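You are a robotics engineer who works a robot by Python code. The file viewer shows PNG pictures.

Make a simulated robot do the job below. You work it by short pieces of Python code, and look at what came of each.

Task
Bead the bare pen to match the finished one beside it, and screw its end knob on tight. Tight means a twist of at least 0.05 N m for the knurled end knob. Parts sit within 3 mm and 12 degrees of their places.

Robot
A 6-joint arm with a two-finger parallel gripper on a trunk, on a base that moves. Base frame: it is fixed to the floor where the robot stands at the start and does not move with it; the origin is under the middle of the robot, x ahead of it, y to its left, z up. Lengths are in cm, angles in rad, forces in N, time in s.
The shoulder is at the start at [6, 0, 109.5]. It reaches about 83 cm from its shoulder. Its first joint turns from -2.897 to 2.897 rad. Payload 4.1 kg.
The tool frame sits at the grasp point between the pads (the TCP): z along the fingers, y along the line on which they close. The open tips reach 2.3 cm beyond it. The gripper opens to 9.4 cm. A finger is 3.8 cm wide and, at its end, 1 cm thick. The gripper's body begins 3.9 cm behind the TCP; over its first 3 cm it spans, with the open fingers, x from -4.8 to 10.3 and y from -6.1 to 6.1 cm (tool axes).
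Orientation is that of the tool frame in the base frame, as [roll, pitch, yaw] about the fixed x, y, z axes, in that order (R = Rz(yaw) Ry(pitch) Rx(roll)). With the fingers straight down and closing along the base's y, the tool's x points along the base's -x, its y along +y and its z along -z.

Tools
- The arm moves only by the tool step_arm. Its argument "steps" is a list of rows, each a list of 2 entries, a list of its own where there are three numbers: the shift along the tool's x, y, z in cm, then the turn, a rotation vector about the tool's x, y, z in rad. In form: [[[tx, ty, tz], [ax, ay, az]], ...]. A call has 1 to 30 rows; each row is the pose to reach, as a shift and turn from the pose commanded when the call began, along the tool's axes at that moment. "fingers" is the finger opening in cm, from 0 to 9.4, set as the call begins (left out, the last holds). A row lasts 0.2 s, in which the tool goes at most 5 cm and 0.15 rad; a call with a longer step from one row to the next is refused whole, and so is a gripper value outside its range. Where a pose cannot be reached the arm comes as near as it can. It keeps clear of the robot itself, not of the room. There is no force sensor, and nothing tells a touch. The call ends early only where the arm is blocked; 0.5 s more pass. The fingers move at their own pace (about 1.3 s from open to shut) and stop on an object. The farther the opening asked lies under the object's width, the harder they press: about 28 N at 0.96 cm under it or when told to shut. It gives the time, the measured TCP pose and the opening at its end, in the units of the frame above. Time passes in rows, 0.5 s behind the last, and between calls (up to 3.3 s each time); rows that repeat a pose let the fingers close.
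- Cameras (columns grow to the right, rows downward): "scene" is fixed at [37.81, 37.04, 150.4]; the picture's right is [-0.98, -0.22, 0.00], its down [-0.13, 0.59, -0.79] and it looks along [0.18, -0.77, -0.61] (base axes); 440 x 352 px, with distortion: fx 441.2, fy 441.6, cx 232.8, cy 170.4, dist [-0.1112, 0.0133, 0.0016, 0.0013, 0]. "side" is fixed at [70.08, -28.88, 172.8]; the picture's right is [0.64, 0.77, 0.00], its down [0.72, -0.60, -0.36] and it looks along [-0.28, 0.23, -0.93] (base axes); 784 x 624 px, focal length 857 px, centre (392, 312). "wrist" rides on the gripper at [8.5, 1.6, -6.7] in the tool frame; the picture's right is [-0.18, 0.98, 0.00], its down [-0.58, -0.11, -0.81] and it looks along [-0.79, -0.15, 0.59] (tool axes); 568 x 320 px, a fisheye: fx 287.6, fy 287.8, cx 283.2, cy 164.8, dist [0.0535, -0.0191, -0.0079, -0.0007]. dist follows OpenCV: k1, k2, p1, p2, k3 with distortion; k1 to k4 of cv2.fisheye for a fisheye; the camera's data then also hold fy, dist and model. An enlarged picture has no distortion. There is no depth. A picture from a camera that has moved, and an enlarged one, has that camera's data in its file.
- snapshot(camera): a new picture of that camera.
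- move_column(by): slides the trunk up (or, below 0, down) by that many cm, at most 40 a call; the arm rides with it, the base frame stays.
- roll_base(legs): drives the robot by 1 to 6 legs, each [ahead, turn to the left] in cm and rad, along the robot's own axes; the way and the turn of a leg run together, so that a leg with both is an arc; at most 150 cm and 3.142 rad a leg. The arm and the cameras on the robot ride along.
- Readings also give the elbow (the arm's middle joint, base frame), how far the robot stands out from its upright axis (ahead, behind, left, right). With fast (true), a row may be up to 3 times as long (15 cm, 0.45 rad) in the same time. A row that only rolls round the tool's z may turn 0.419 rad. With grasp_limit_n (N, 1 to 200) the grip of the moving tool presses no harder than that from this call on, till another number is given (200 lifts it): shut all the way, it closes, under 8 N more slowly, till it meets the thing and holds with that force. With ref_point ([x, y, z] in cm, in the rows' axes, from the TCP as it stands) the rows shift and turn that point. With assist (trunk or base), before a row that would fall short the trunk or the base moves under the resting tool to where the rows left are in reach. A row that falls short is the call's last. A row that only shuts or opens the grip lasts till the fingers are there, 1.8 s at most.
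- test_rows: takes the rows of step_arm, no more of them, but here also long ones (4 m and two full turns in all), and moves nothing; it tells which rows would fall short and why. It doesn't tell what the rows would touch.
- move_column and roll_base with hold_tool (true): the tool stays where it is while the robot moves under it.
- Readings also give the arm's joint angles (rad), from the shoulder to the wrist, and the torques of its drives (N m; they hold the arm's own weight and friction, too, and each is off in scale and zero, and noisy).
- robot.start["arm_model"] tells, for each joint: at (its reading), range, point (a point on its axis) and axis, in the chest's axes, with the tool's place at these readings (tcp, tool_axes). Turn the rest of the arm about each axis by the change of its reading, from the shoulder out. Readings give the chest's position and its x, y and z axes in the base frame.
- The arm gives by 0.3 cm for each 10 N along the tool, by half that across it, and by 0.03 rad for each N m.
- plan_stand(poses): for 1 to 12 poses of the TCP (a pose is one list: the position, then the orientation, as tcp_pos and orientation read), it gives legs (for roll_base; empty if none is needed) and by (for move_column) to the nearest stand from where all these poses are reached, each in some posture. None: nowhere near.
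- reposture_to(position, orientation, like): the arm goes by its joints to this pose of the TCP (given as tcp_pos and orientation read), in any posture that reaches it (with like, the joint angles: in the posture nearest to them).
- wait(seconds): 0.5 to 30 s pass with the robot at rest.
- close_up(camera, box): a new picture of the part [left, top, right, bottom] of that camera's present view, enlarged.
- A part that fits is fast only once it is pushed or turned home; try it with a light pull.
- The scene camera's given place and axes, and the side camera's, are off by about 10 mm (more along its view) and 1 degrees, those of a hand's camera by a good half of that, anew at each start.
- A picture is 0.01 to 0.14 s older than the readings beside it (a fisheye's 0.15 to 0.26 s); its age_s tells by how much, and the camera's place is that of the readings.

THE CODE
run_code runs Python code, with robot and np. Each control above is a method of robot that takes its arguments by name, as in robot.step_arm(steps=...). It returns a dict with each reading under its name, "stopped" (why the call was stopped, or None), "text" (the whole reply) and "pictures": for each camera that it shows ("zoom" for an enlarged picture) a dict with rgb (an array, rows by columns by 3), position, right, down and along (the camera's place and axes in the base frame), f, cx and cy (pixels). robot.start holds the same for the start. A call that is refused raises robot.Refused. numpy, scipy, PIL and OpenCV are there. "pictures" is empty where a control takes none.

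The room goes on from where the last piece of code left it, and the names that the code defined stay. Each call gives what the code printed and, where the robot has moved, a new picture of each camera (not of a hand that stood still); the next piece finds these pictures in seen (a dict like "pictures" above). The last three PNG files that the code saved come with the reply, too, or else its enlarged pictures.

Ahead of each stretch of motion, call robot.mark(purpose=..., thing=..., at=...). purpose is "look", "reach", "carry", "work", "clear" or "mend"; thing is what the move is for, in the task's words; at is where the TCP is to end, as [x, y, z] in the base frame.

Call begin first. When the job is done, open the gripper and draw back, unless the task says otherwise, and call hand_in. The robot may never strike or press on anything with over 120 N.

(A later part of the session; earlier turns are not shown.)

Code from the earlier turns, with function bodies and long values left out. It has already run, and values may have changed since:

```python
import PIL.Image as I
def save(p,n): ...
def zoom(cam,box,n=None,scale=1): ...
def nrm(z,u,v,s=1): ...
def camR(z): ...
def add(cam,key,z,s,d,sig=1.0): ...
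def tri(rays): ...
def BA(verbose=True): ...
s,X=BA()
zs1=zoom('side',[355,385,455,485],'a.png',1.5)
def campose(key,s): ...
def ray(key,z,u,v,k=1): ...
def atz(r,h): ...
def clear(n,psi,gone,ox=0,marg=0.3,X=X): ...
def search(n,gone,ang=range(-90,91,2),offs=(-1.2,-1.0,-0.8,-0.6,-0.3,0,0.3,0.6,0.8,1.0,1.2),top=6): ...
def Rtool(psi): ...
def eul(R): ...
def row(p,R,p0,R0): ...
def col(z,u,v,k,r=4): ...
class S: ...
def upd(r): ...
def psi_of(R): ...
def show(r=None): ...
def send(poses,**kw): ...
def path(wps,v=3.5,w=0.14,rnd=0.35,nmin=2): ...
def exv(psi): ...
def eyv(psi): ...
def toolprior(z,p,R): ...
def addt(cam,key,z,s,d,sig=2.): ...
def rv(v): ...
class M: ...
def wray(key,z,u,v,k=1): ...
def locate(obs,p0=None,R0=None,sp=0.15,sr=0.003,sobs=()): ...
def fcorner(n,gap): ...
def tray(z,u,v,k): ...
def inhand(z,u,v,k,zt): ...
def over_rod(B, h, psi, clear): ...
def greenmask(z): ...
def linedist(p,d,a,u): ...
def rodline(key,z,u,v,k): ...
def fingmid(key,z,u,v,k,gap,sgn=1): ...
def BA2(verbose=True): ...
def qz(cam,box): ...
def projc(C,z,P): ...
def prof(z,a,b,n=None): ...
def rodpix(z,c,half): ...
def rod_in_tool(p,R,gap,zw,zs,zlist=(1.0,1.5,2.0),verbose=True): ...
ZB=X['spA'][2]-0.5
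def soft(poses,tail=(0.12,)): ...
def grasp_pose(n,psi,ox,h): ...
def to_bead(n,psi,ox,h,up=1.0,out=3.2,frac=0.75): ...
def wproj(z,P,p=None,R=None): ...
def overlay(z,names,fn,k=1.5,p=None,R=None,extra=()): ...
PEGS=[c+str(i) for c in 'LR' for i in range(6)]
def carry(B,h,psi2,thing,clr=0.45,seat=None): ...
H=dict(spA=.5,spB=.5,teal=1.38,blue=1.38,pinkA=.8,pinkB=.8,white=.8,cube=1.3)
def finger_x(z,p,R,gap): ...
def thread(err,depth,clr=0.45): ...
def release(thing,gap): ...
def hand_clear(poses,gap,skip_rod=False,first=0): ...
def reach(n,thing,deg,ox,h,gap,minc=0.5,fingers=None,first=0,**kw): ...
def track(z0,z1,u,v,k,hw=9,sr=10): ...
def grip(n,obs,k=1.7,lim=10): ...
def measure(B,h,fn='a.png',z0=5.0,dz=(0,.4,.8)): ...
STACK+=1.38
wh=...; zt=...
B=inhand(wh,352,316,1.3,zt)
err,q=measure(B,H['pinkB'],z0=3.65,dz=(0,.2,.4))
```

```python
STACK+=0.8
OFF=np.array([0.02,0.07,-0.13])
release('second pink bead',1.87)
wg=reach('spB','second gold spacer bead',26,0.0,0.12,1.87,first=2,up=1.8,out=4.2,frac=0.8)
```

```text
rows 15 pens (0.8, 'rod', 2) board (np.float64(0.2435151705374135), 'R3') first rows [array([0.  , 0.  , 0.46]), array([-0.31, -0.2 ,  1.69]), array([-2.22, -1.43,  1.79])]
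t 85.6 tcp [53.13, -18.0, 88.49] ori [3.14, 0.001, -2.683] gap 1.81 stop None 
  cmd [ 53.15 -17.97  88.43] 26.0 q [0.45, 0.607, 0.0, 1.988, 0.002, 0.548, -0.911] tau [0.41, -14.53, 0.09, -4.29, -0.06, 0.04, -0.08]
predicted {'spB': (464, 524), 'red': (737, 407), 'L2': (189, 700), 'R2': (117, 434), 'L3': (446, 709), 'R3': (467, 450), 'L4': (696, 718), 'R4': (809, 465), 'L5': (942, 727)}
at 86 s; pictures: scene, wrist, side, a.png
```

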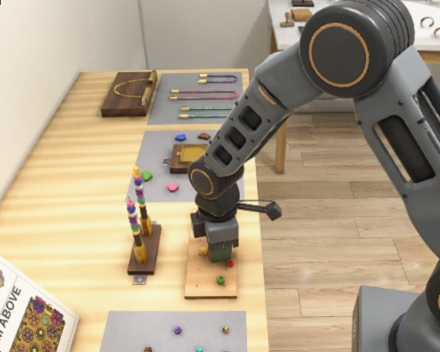

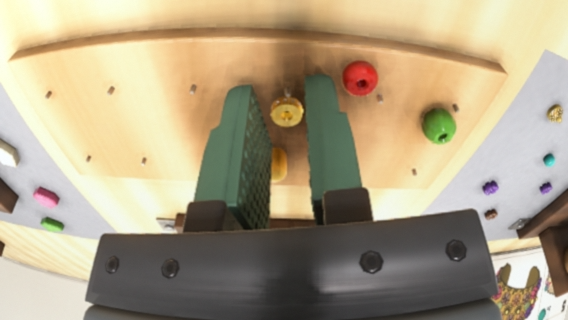

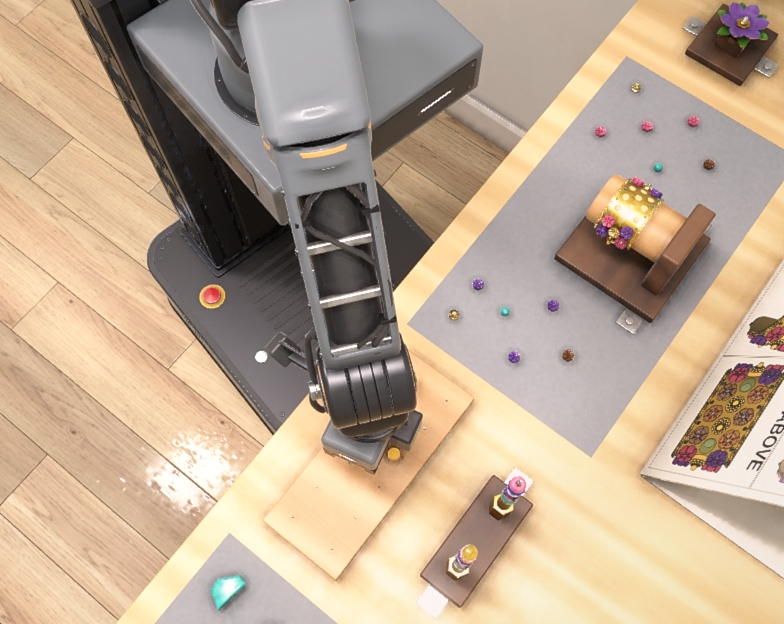

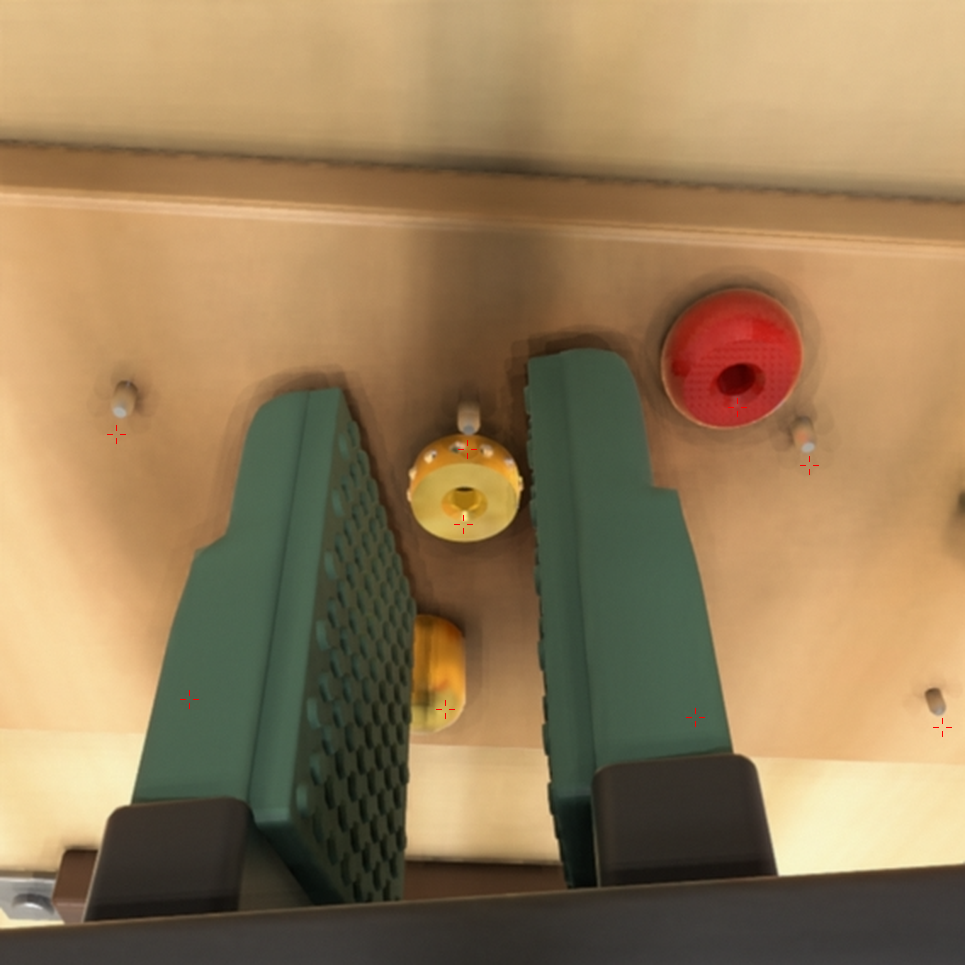

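```python
obs=dict(R2=(120,412),R3=(469,428),R4=(808,446),L5=(940,710),spB=(464,503),red=(740,383))
pg,Rg=locate([(wg,1.7,obs)]);print('tips above board',pg[2]-2.3-ZB,Rg.T@(X['spB']-pg))
dz=pg[2]-2.3-ZB-0.09-0.13;print(dz)
a=S.cp.copy();r=send([(a-[0,0,dz*.8],S.cpsi),(a-[0,0,dz],S.cpsi)]);show()
z1=qz('wrist',[170,10,410,230]);o2={m:track(wg,z1,*uv,1.7,sr=18) for m,uv in obs.items()};o2={m:t for m,t in o2.items() if t};print(o2)
pg,Rg=locate([(z1,1.7,o2)]);print('tips above board',pg[2]-2.3-ZB,Rg.T@(X['spB']-pg));wg=z1;obs=o2
overlay(wg,list(obs),'a.png',k=1.2,p=pg,R=Rg)
```

```text
tool [ 53.281 -17.887  88.528] minus cmd [0.131 0.084 0.1  ] rot [ 0.0009 -0.0005  0.0021] res [-0.1 -0.   0.1 -0.   0.7 -1.1  0.4  0.5  0.6  0.4 -1.3  0.6]
tips above board 0.34969667377096414 [0.10758169 0.03515809 2.14369457]
0.12969667377096417
t 86.3 tcp [53.07, -18.07, 88.36] ori [3.14, 0.001, -2.683] gap 1.86 stop None 
  cmd [ 53.15 -17.97  88.3 ] 26.0 q [0.45, 0.611, 0.0, 1.988, 0.002, 0.543, -0.911] tau [0.04, -13.62, 0.09, -4.2, -0.11, 0.0, 0.04]
{'R2': (118.86666666666666, 438.06666666666666), 'R3': (470.1333333333333, 453.5), 'R4': (811.4, 471.5), 'spB': (465.1333333333333, 527.3666666666667), 'red': (743.9666666666667, 410.76666666666665)}
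tool [ 53.181 -17.93   88.234] minus cmd [ 0.031  0.042 -0.065] rot [-0.0003  0.0001  0.0015] res [-0.3 -0.2  0.2  0.   1.1 -1.1  0.6  0.5 -1.4  0.7]
tips above board 0.05483202258993458 [-0.00320136  0.03064272  1.84889122]
predicted {'R2': (84, 309), 'R3': (332, 320), 'R4': (574, 332), 'spB': (329, 373), 'red': (523, 291)}
at 86 s; pictures: scene, wrist, side, a.png
```

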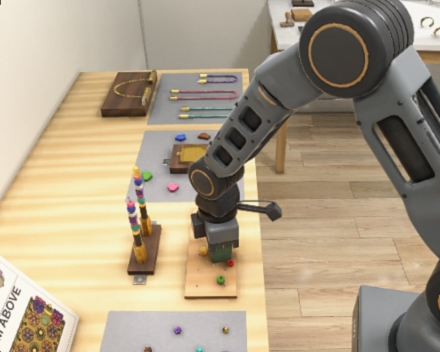

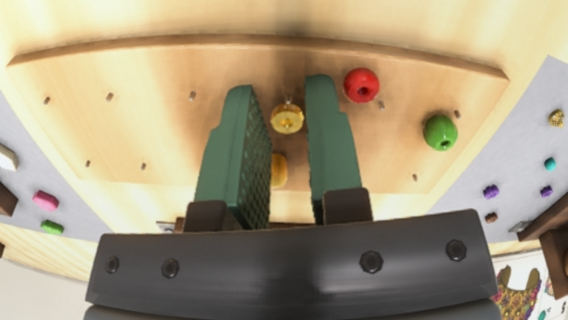

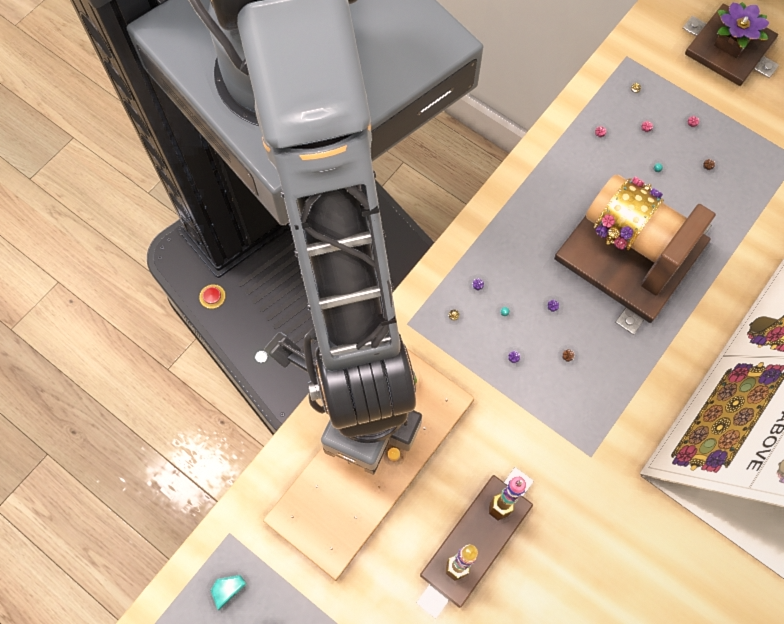

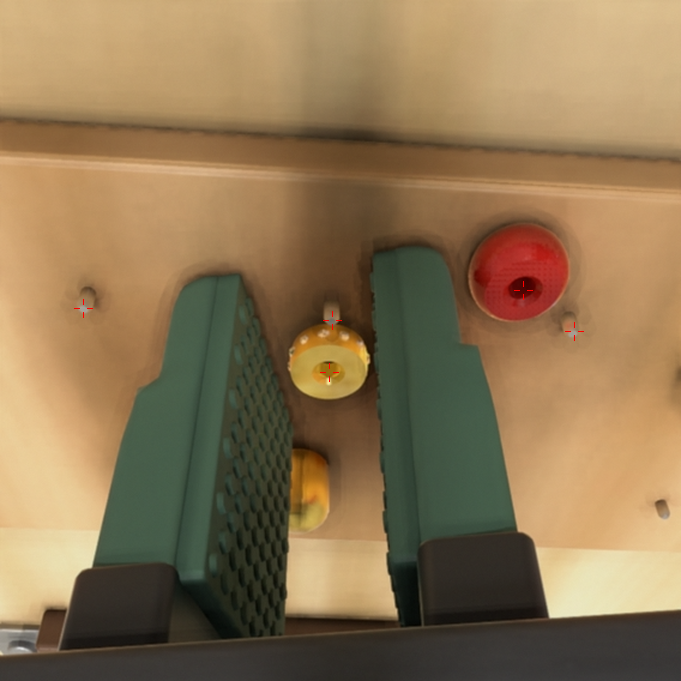

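```python
pg,Rg,zt,wh=grip('spB',obs)
```

```text
tool [ 53.181 -17.93   88.234] minus cmd [ 0.031  0.042 -0.065] rot [-0.0003  0.0001  0.0015] res [-0.3 -0.2  0.2  0.   1.1 -1.1  0.6  0.5 -1.4  0.7]
tips above board 0.055 bead in tool [-0.003  0.031  1.849]
t 87.4 tcp [53.07, -18.06, 88.36] ori [3.141, -0.001, -2.687] gap 1.27 stop None 
  cmd [ 53.15 -17.97  88.3 ] 26.0 q [0.45, 0.611, 0.0, 1.99, 0.0, 0.543, -0.904] tau [0.39, -14.29, -0.08, -4.57, -0.05, 0.17, 0.0]
{'R2': (117.73333333333332, 441.46666666666664), 'R3': (469.0, 455.76666666666665), 'R4': (811.4, 472.06666666666666), 'red': (742.8333333333334, 411.9)}
tool [ 53.172 -17.928  88.211] minus cmd [ 0.021  0.044 -0.088] rot [ 0.0007  0.0004 -0.0006] res [-0.1 -0.8  0.5 -0.1  0.9 -0.4 -1.1  1.1]
after closing, bead (if unmoved) in tool [-0.011  0.023  1.826]
predicted {'R3': (392, 254), 'spB': (384, 407)}
at 87 s; pictures: scene, wrist, side, a.png
```

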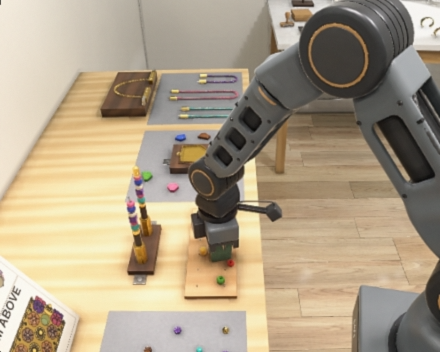

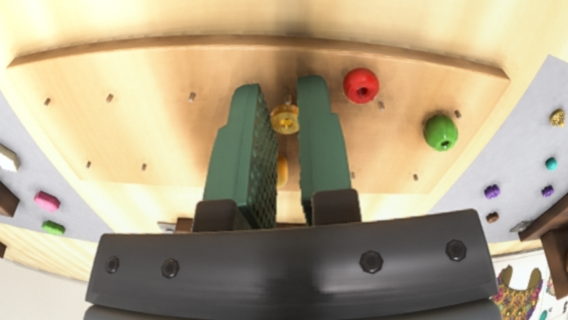

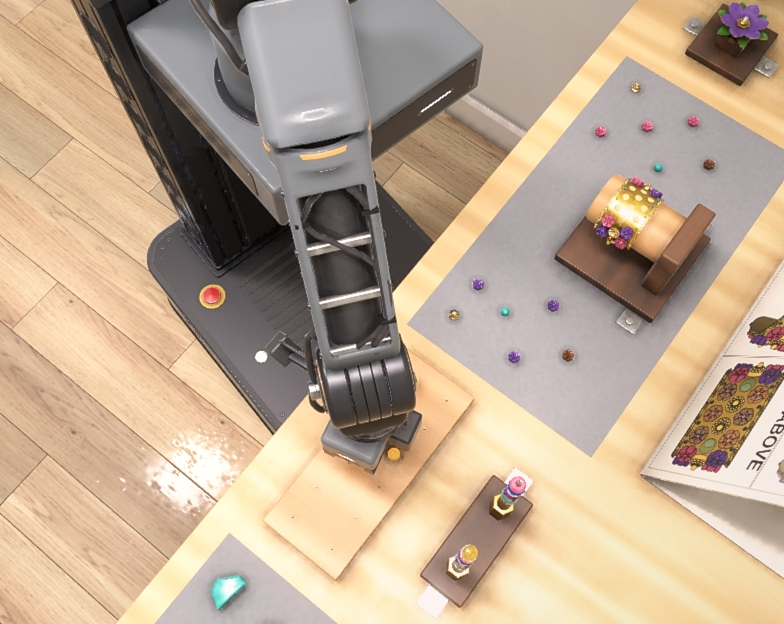

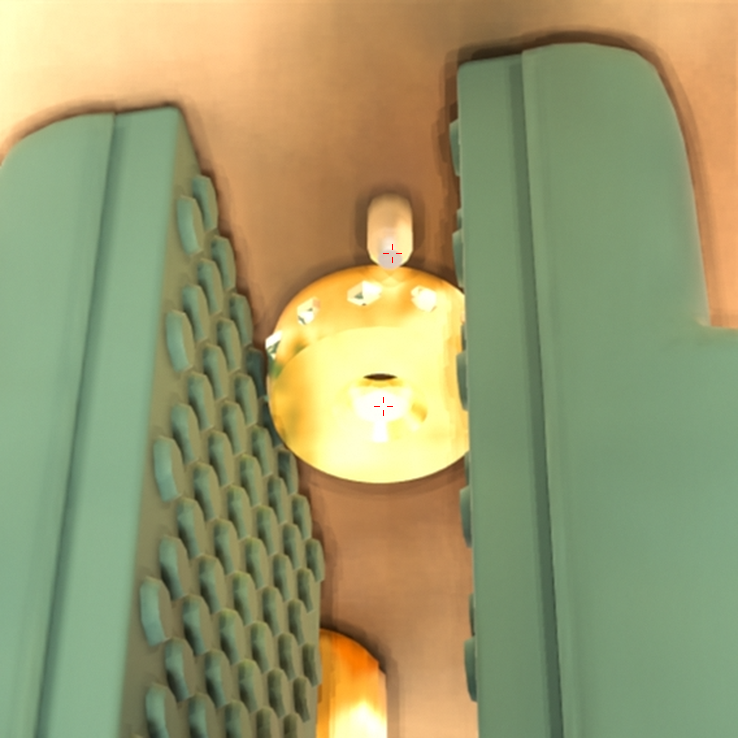

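```python
B=inhand(wh,380,408,1.3,zt);print(B)
OFF=np.array([0.07,0.09,-0.04])
r=carry(B,H['spB'],np.radians(33),'second gold spacer bead',clr=0.8,seat=STACK+0.2-X['tip'][2]);show()
zt_=(Rtool(S.cpsi).T@(X['tip']-S.cp-OFF))[2]
err,q=measure(B,H['spB'],z0=zt_+0.2,dz=(0,.1,.2))
```

```text
[-1.88063541e-02 -3.88980670e-04  1.82616020e+00]
rows 15 clear (1.8, 'rod', 9)
t 90.8 tcp [67.16, -13.15, 105.33] ori [3.139, 0.0, -2.57] gap 1.27 stop None 
  cmd [ 67.14 -13.16 105.38] 33.0 q [0.251, 0.6, 0.0, 1.382, 0.002, 1.161, -0.822] tau [0.29, -16.52, 0.06, -7.55, -0.02, 0.15, 0.01]
rod widths px [np.float64(32.3), np.float64(32.0), np.float64(32.0)] finger px [177.7 177.9 177.8 177.6 177.5 176.9] res [-0.     0.     0.    -0.004 -0.     0.005 -0.    -0.    -0.001] tool-cmd [ 0.056  0.121 -0.04 ]
rod in tool [-0.014 -0.034  3.126] bead [-0.019 -0.     1.826] err [ 0.014 -0.031  0.   ] in tool [ 0.005 -0.034  0.   ]
predicted {'hole': (318, 468), 'rod0': (314, 324), 'rod1': (314, 306)}
at 91 s; pictures: scene, wrist, side, a.png
```

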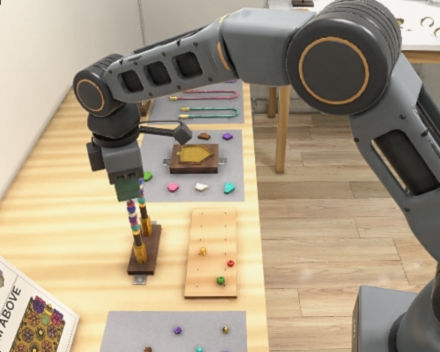

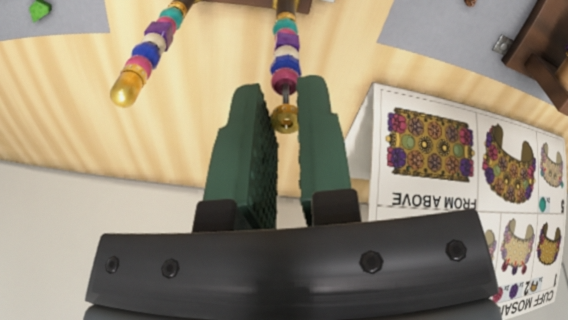

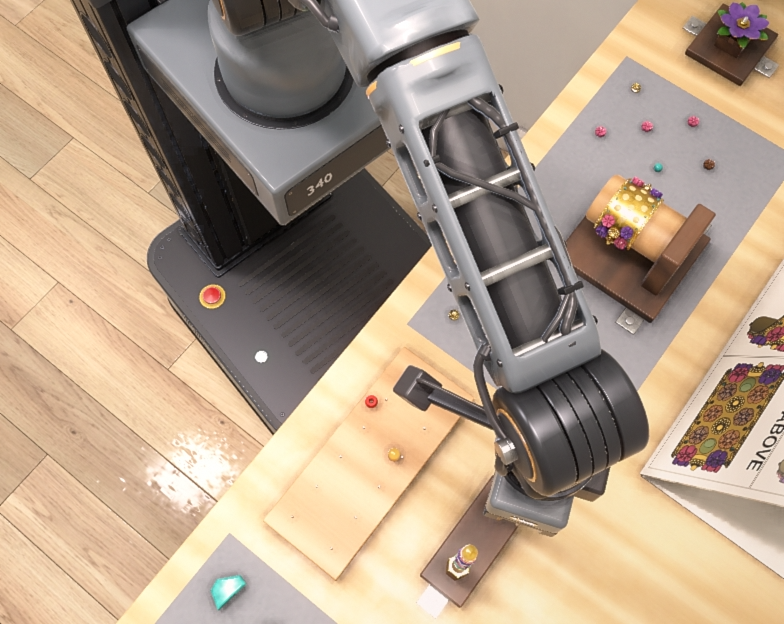

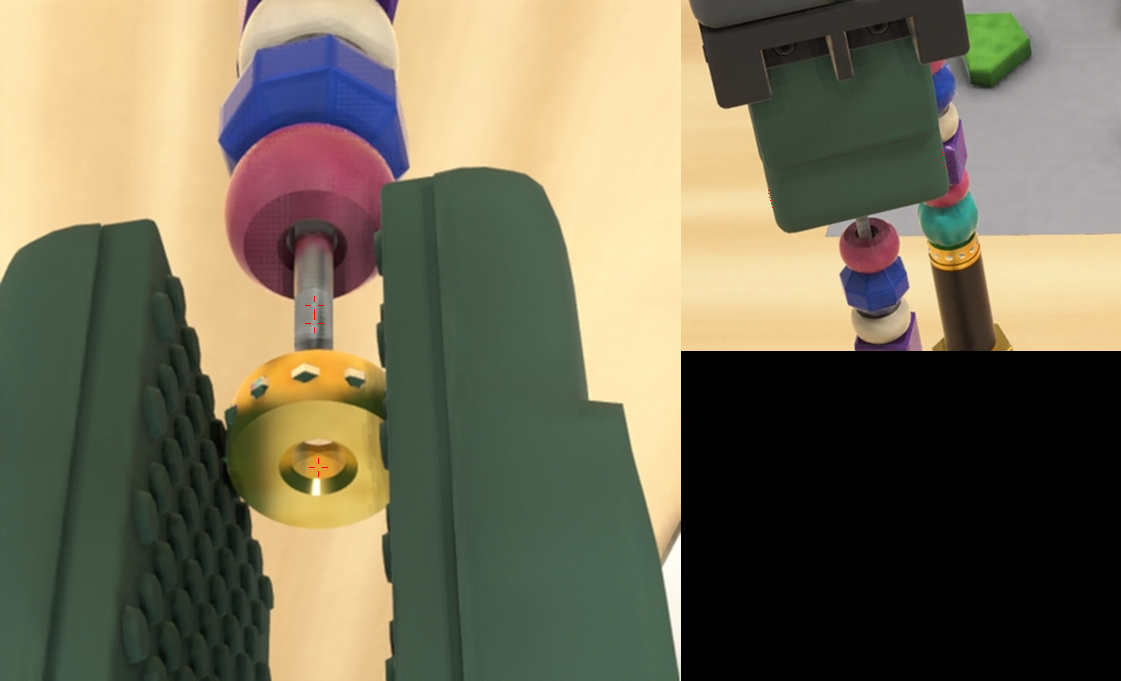

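```python
zw=qz('wrist',[250,50,330,160]);R=Rtool(S.cpsi)
def z_on_rod(z,u,v,k,x):
    p,d=tray(z,u,v,k);return (p+d*(x-p[0])/d[0])[2]
xr=(R.T@(X['tip']-q))[0]
zp=z_on_rod(zw,313,246,1.2,xr);print('pink top in tool',zp,'expected',q[2]-STACK,'; spacer bottom',B[2]+.5,'gap',zp-B[2]-.5)
drop=zp-B[2]-.5-0.08-0.1
a=S.cp+err;ds=[.1,.35,.6,.85,1.1,1.35];ds=[d for d in ds if d<drop-.1]+[drop];print(ds)
r=send([(a-[0,0,d],S.cpsi) for d in ds]);show()
wt=zoom('wrist',[245,70,325,160],'a.png',1.3)
```

```text
pink top in tool 4.234242286710298 expected 4.274290007868842 ; spacer bottom 2.3261601981472726 gap 1.9080820885630256
[0.1, 0.35, 0.6, 0.85, 1.1, 1.35, np.float64(1.7280820885630255)]
t 92.7 tcp [67.27, -13.15, 103.51] ori [3.139, 0.0, -2.57] gap 1.27 stop None 
  cmd [ 67.16 -13.19 103.65] 33.0 q [0.253, 0.621, 0.0, 1.401, 0.002, 1.122, -0.824] tau [0.48, -16.83, -0.19, -7.11, -0.06, 0.06, -0.04]
a.png 6.07 times; it has an f, cx and cy of its own (568, 568, 3) 1746.4 272.1 596.7
at 93 s; pictures: scene, wrist, side, a.png
```

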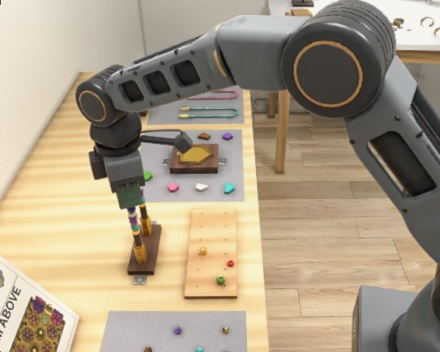

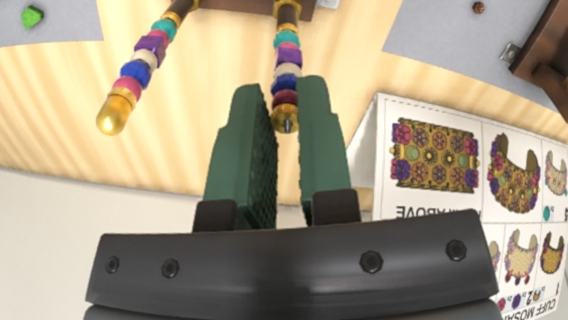

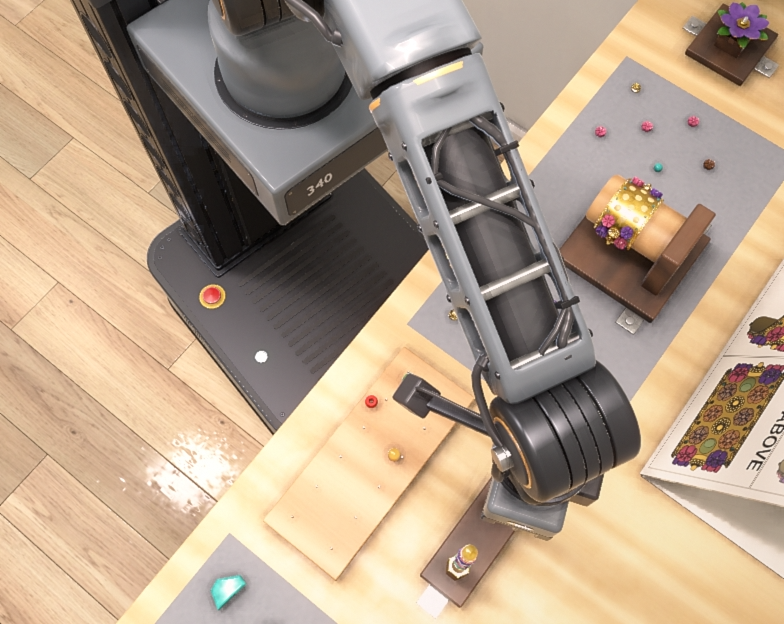

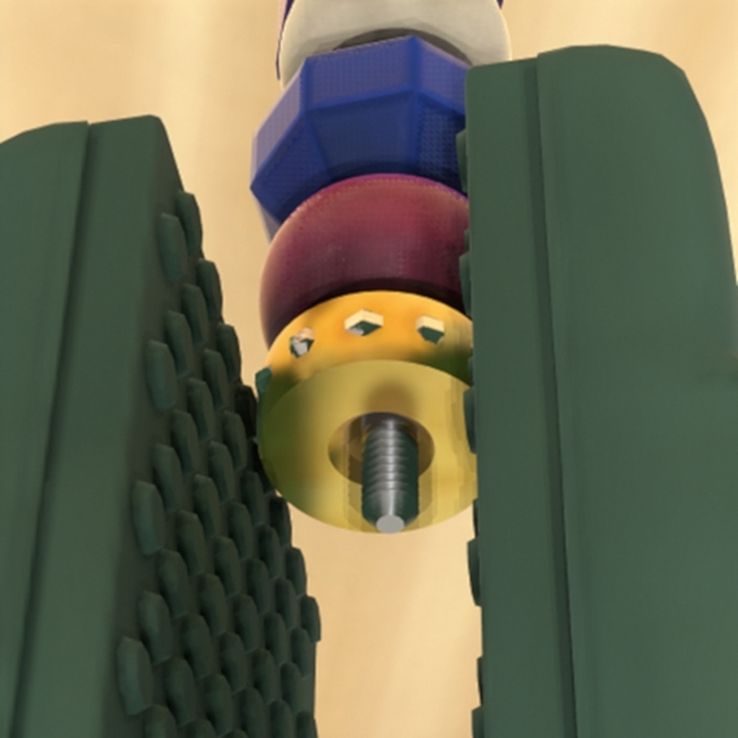

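```python
STACK+=0.5
gone=['spA','teal','pinkA','cube','white','blue','pinkB','spB']
kb=atz(wray('side',zs1,485.5,659.5,1.5),ZB);print('knob from its base rim',kb,'from dome',X['knob'])
zk=qz('side',[380,440,410,468]);I.fromarray(zk['rgb']).save('b.png');print(zk['f'],zk['cx'],zk['cy'])
X['knob']=np.r_[(kb[:2]+X['knob'][:2])/2,ZB+1.0]
OFF=np.array([0.03,0.07,-0.09])
def to_bead(n,psi,ox,h,up=1.0,out=3.2,frac=0.75):
    g=grasp_pose(n,psi,ox,h)-OFF;a=S.cp.copy();p0=S.cpsi
    w=[]
    if up>1.2: w.append((a+[0,0,up],p0))
    b=a+exv(p0)*out+[0,0,up];w.append((b,p0))
    c=b+(g-b)*frac;c[2]=min(b[2],102.0)-1.0;w.append((c,p0+(psi-p0)*.6))
    w.append((g+[0,0,4.0],psi))
    P=path(w+[(g+[0,0,.7],psi)],v=3.0)
    return P+[(g+[0,0,.25],psi),(g+[0,0,.05],psi),(g,psi)]
release('second gold spacer bead',1.9)
wg=reach('knob','end knob',36,0.0,0.27,1.9,first=2,up=1.8,out=3.2,frac=0.85)
print(wproj(wg,X['knob'])*1.7)
```

```text
knob from its base rim [ 56.34453513 -17.54064938  85.87877641] from dome [ 56.40015408 -17.57906065  86.82632289]
13715.4 344.0 -1960.0
rows 15 pens (1.09, 'rod', 2) board (np.float64(0.406527828855586), 'L3') first rows [array([0.  , 0.  , 0.45]), array([-0.3 , -0.2 ,  1.69]), array([-2.2 , -1.39,  1.72])]
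t 96.7 tcp [56.43, -17.57, 88.59] ori [-3.137, -0.003, -2.516] gap 1.89 stop None 
  cmd [ 56.34 -17.63  88.54] 36.0 q [0.408, 0.661, 0.0, 1.878, -0.005, 0.6, -1.028] tau [0.35, -15.52, -0.1, -5.1, -0.04, 0.13, -0.04]
predicted {'L2': (165, 505), 'R2': (165, 58), 'L3': (475, 557), 'R3': (617, 167), 'L4': (754, 602)}
[463.5071156  545.76907876]
at 97 s; pictures: scene, wrist, side, b.png, a.png
```

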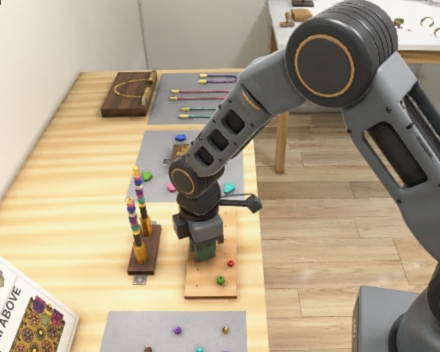

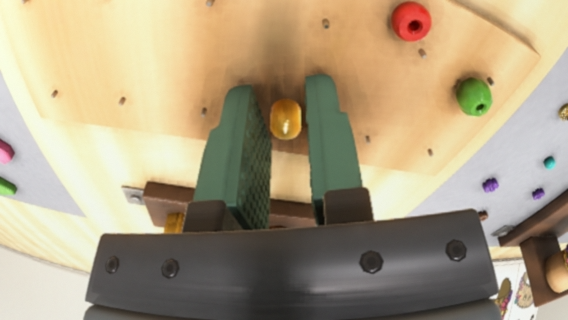

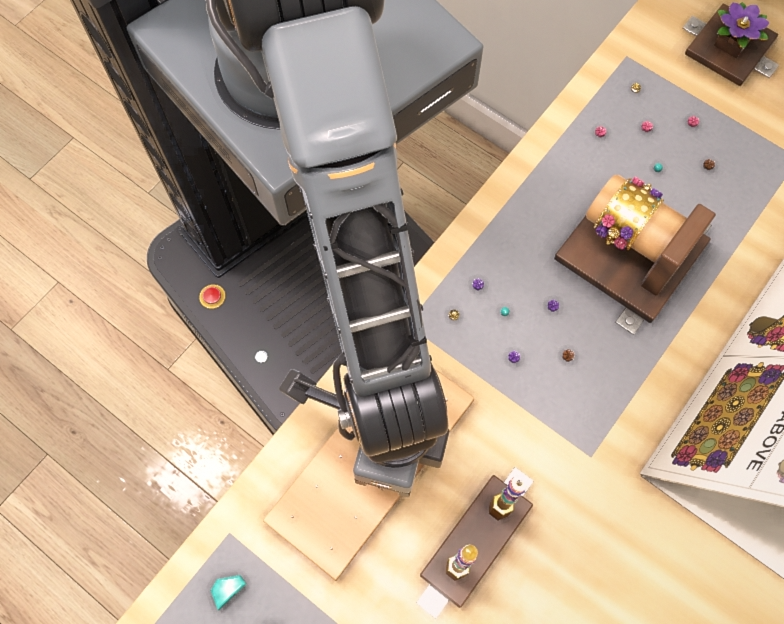

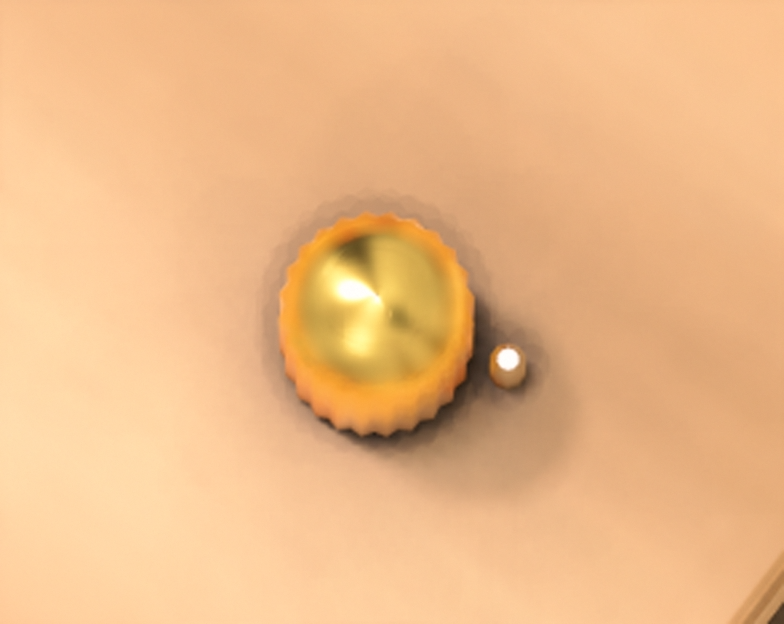

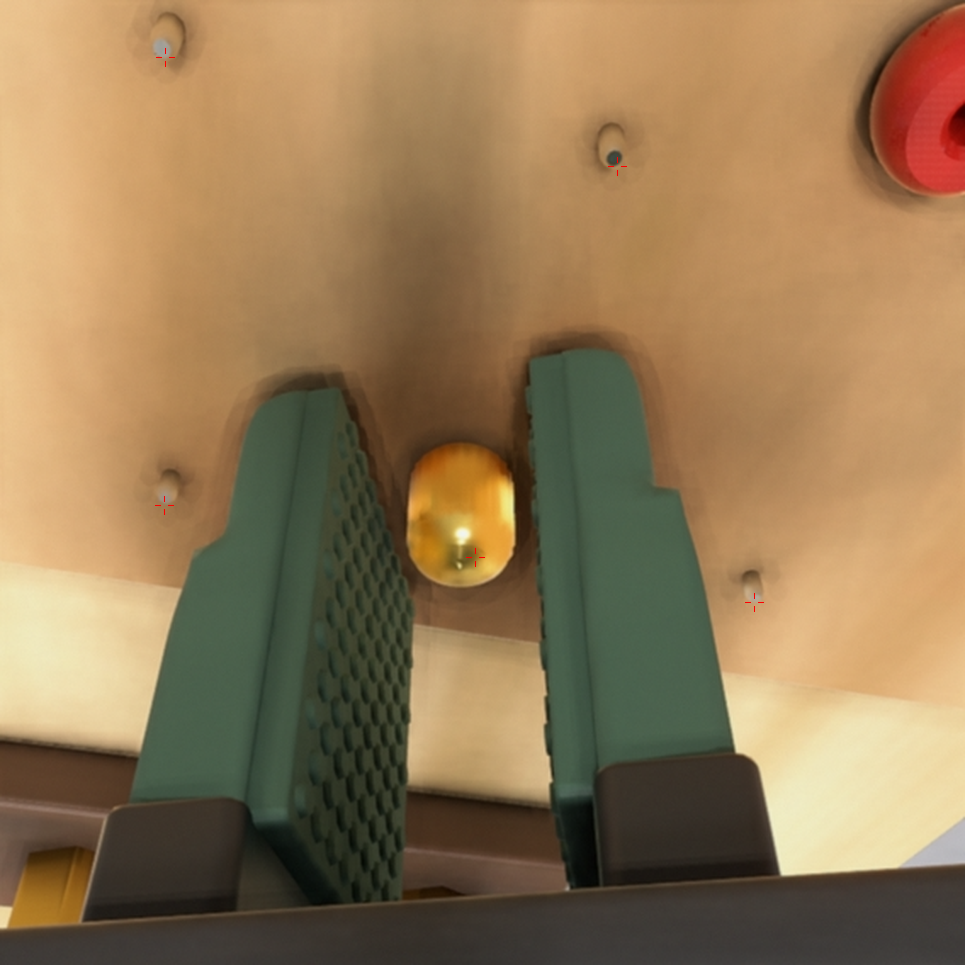

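```python
kb=atz(wray('side',zk,377.5,338),ZB);l3=atz(wray('side',zk,508,358),X['L3'][2]);print(kb,l3-X['L3'])
X['knob']=np.r_[(kb-(l3-X['L3']))[:2],ZB+1.0]
obs=dict(R2=(162,48),R3=(614,158),L2=(164,498),L4=(753,596))
pg,Rg=locate([(wg,1.7,obs)]);print('tips above board',pg[2]-2.3-ZB,'knob in tool',Rg.T@(X['knob']-pg))
zb_=pg[2]-ZB
rim=inhand(wg,461,442,1.7,zb_);print('near base rim in tool',rim, 'centre',rim[:2]-0.615*(M.pm[:2]/np.linalg.norm(M.pm[:2])))
wk=zoom('wrist',[255,85,315,150],'a.png',1.3)
```

```text
[ 56.36102114 -17.54797711  85.87877641] [-0.01219745  0.0127877   0.        ]
tool [ 56.4   -17.521  88.522] minus cmd [ 0.058  0.109 -0.017] rot [-0.0004 -0.0005 -0.0008] res [ 0.2  0.2  0.2 -0.4 -0.4  0.2 -0.3  0. ]
tips above board 0.3428881162047901 knob in tool [ 0.04574024 -0.01576284  1.6428902 ]
near base rim in tool [0.60928015 0.07501355 2.64288812] centre [ 0.00343781 -0.03072229]
a.png 7.37 times; it has an f, cx and cy of its own (568, 568, 3) 2118.9 270.1 639.7
at 97 s; pictures: a.png
```

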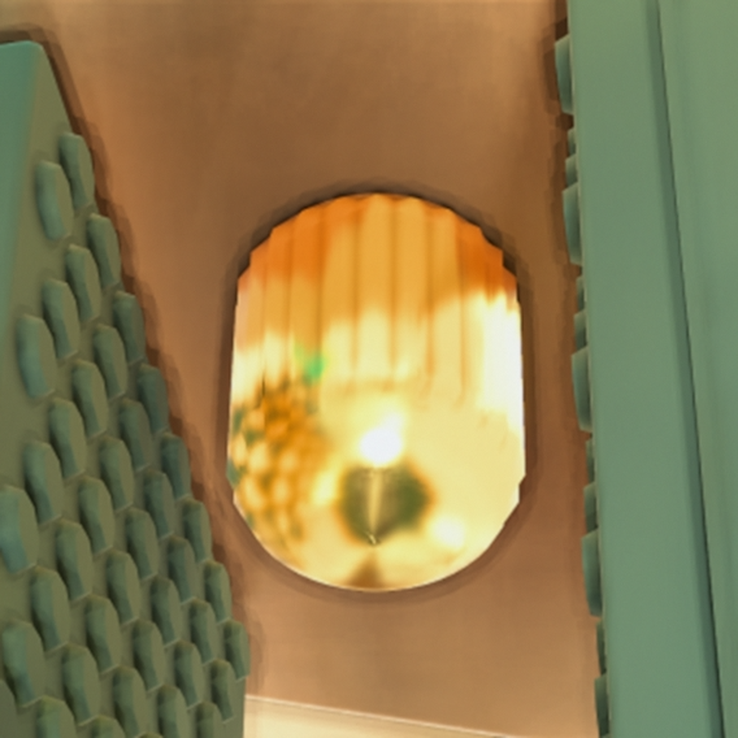

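```python
apex=inhand(wk,372,541,1.3,zb_-1.6);print('apex before (at 1.6 high)',apex)
pg,Rg,zt,wh=grip('knob',obs,lim=10)
wk2=zoom('wrist',[255,85,315,150],'b.png',1.3)
```

```text
apex before (at 1.6 high) [ 0.19131683 -0.01388224  1.04288812]
tool [ 56.4   -17.521  88.522] minus cmd [ 0.058  0.109 -0.017] rot [-0.0004 -0.0005 -0.0008] res [ 0.2  0.2  0.2 -0.4 -0.4  0.2 -0.3  0. ]
tips above board 0.343 bead in tool [ 0.046 -0.016  1.643]
t 97.8 tcp [56.43, -17.58, 88.59] ori [-3.139, -0.001, -2.515] gap 1.16 stop None 
  cmd [ 56.34 -17.63  88.54] 36.0 q [0.408, 0.661, 0.0, 1.876, -0.005, 0.6, -1.031] tau [0.36, -15.34, 0.0, -4.96, -0.03, 0.1, -0.03]
{'R2': (168.8, 49.7), 'R3': (623.0666666666667, 162.53333333333333), 'L2': (167.4, 501.96666666666664), 'L4': (758.1, 602.2333333333333)}
tool [ 56.434 -17.57   88.439] minus cmd [ 0.091  0.06  -0.1  ] rot [-0.001  -0.0001  0.0013] res [-0.   0.8  0.  -0.7 -0.2  0.2  0.1 -0.8]
after closing, bead (if unmoved) in tool [0.043 0.045 1.56 ]
predicted {'L3': (410, 457), 'knob': (386, 433)}
b.png 7.37 times; it has an f, cx and cy of its own (568, 568, 3) 2118.9 270.1 639.7
at 98 s; pictures: scene, wrist, side, a.png, b.png
```

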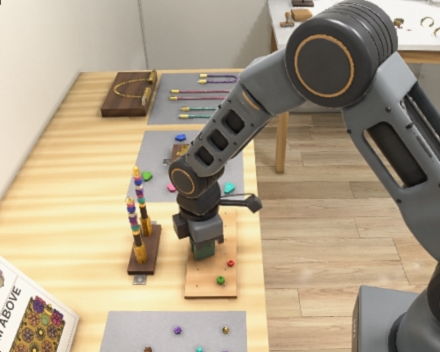

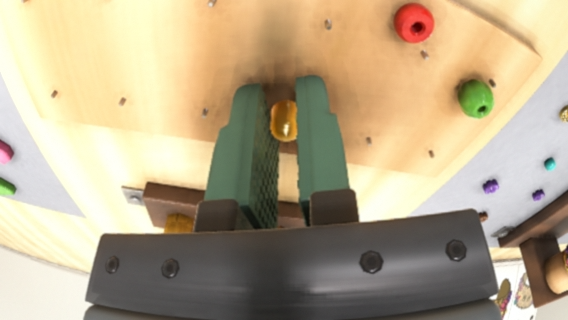

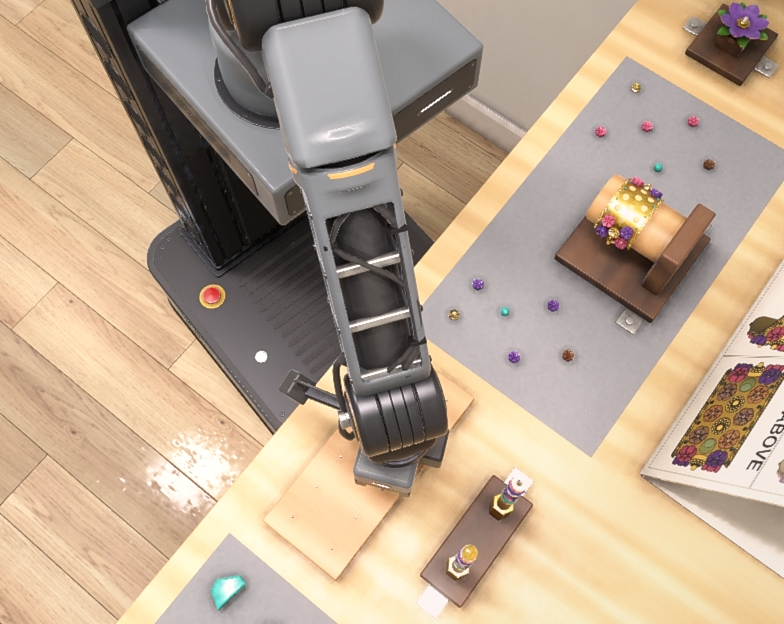

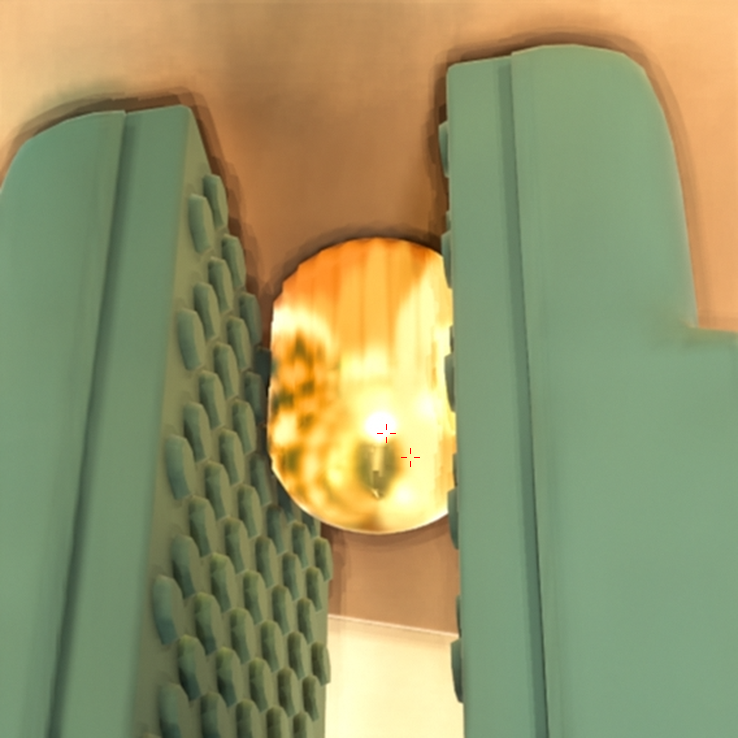

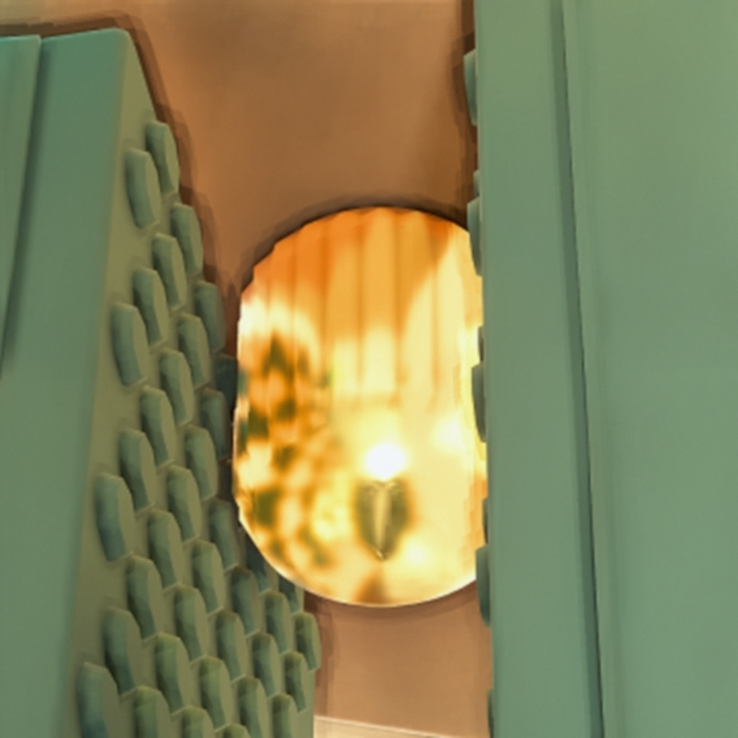

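```python
zbase=zt+1.0
rim=inhand(wk2,383,206,1.3,zbase);print('rim',rim,'centre',rim[:2]-0.615*(M.pm[:2]/np.linalg.norm(M.pm[:2])))
BK=np.array([0.03,0.0,zbase])
OFF=np.array([0.07,0.09,-0.04])
r=carry(BK,0.0,np.radians(120),'end knob',clr=0.95,seat=-0.3);show()
wk3=zoom('wrist',[250,65,320,145],'a.png',1.5)
sk3=zoom('scene',[112,178,147,206],'b.png',2.4)
wk4=qz('wrist',[130,0,440,230]);overlay(wk4,PEGS+['tip','red','green','bolt'],'c.png',k=1.8)
```

```text
rim [0.59676685 0.09931486 2.56016629] centre [-0.00907548 -0.00642098]
rows 18 clear (2.18, 'rod', 12)
t 101.6 tcp [67.15, -13.07, 105.69] ori [-3.139, -0.003, -1.046] gap 1.15 stop None 
  cmd [ 67.14 -13.12 105.76] 120.0 q [0.25, 0.597, 0.0, 1.377, -0.002, 1.164, -2.342] tau [0.24, -17.0, -0.17, -7.55, -0.03, 0.04, 0.01]
a.png 6.77 times; it has an f, cx and cy of its own (568, 568, 3) 1946.9 271.2 701.7
b.png 12.29 times; it has an f, cx and cy of its own (351, 440, 3) 5422.8 1499.4 -91.8
predicted {'L3': (900, 120), 'L4': (838, 259), 'L5': (789, 368), 'R4': (983, 279), 'R5': (919, 384), 'tip': (513, 499), 'green': (921, 378), 'bolt': (497, 258)}
at 102 s; pictures: scene, wrist, side, a.png, b.png, c.png
```

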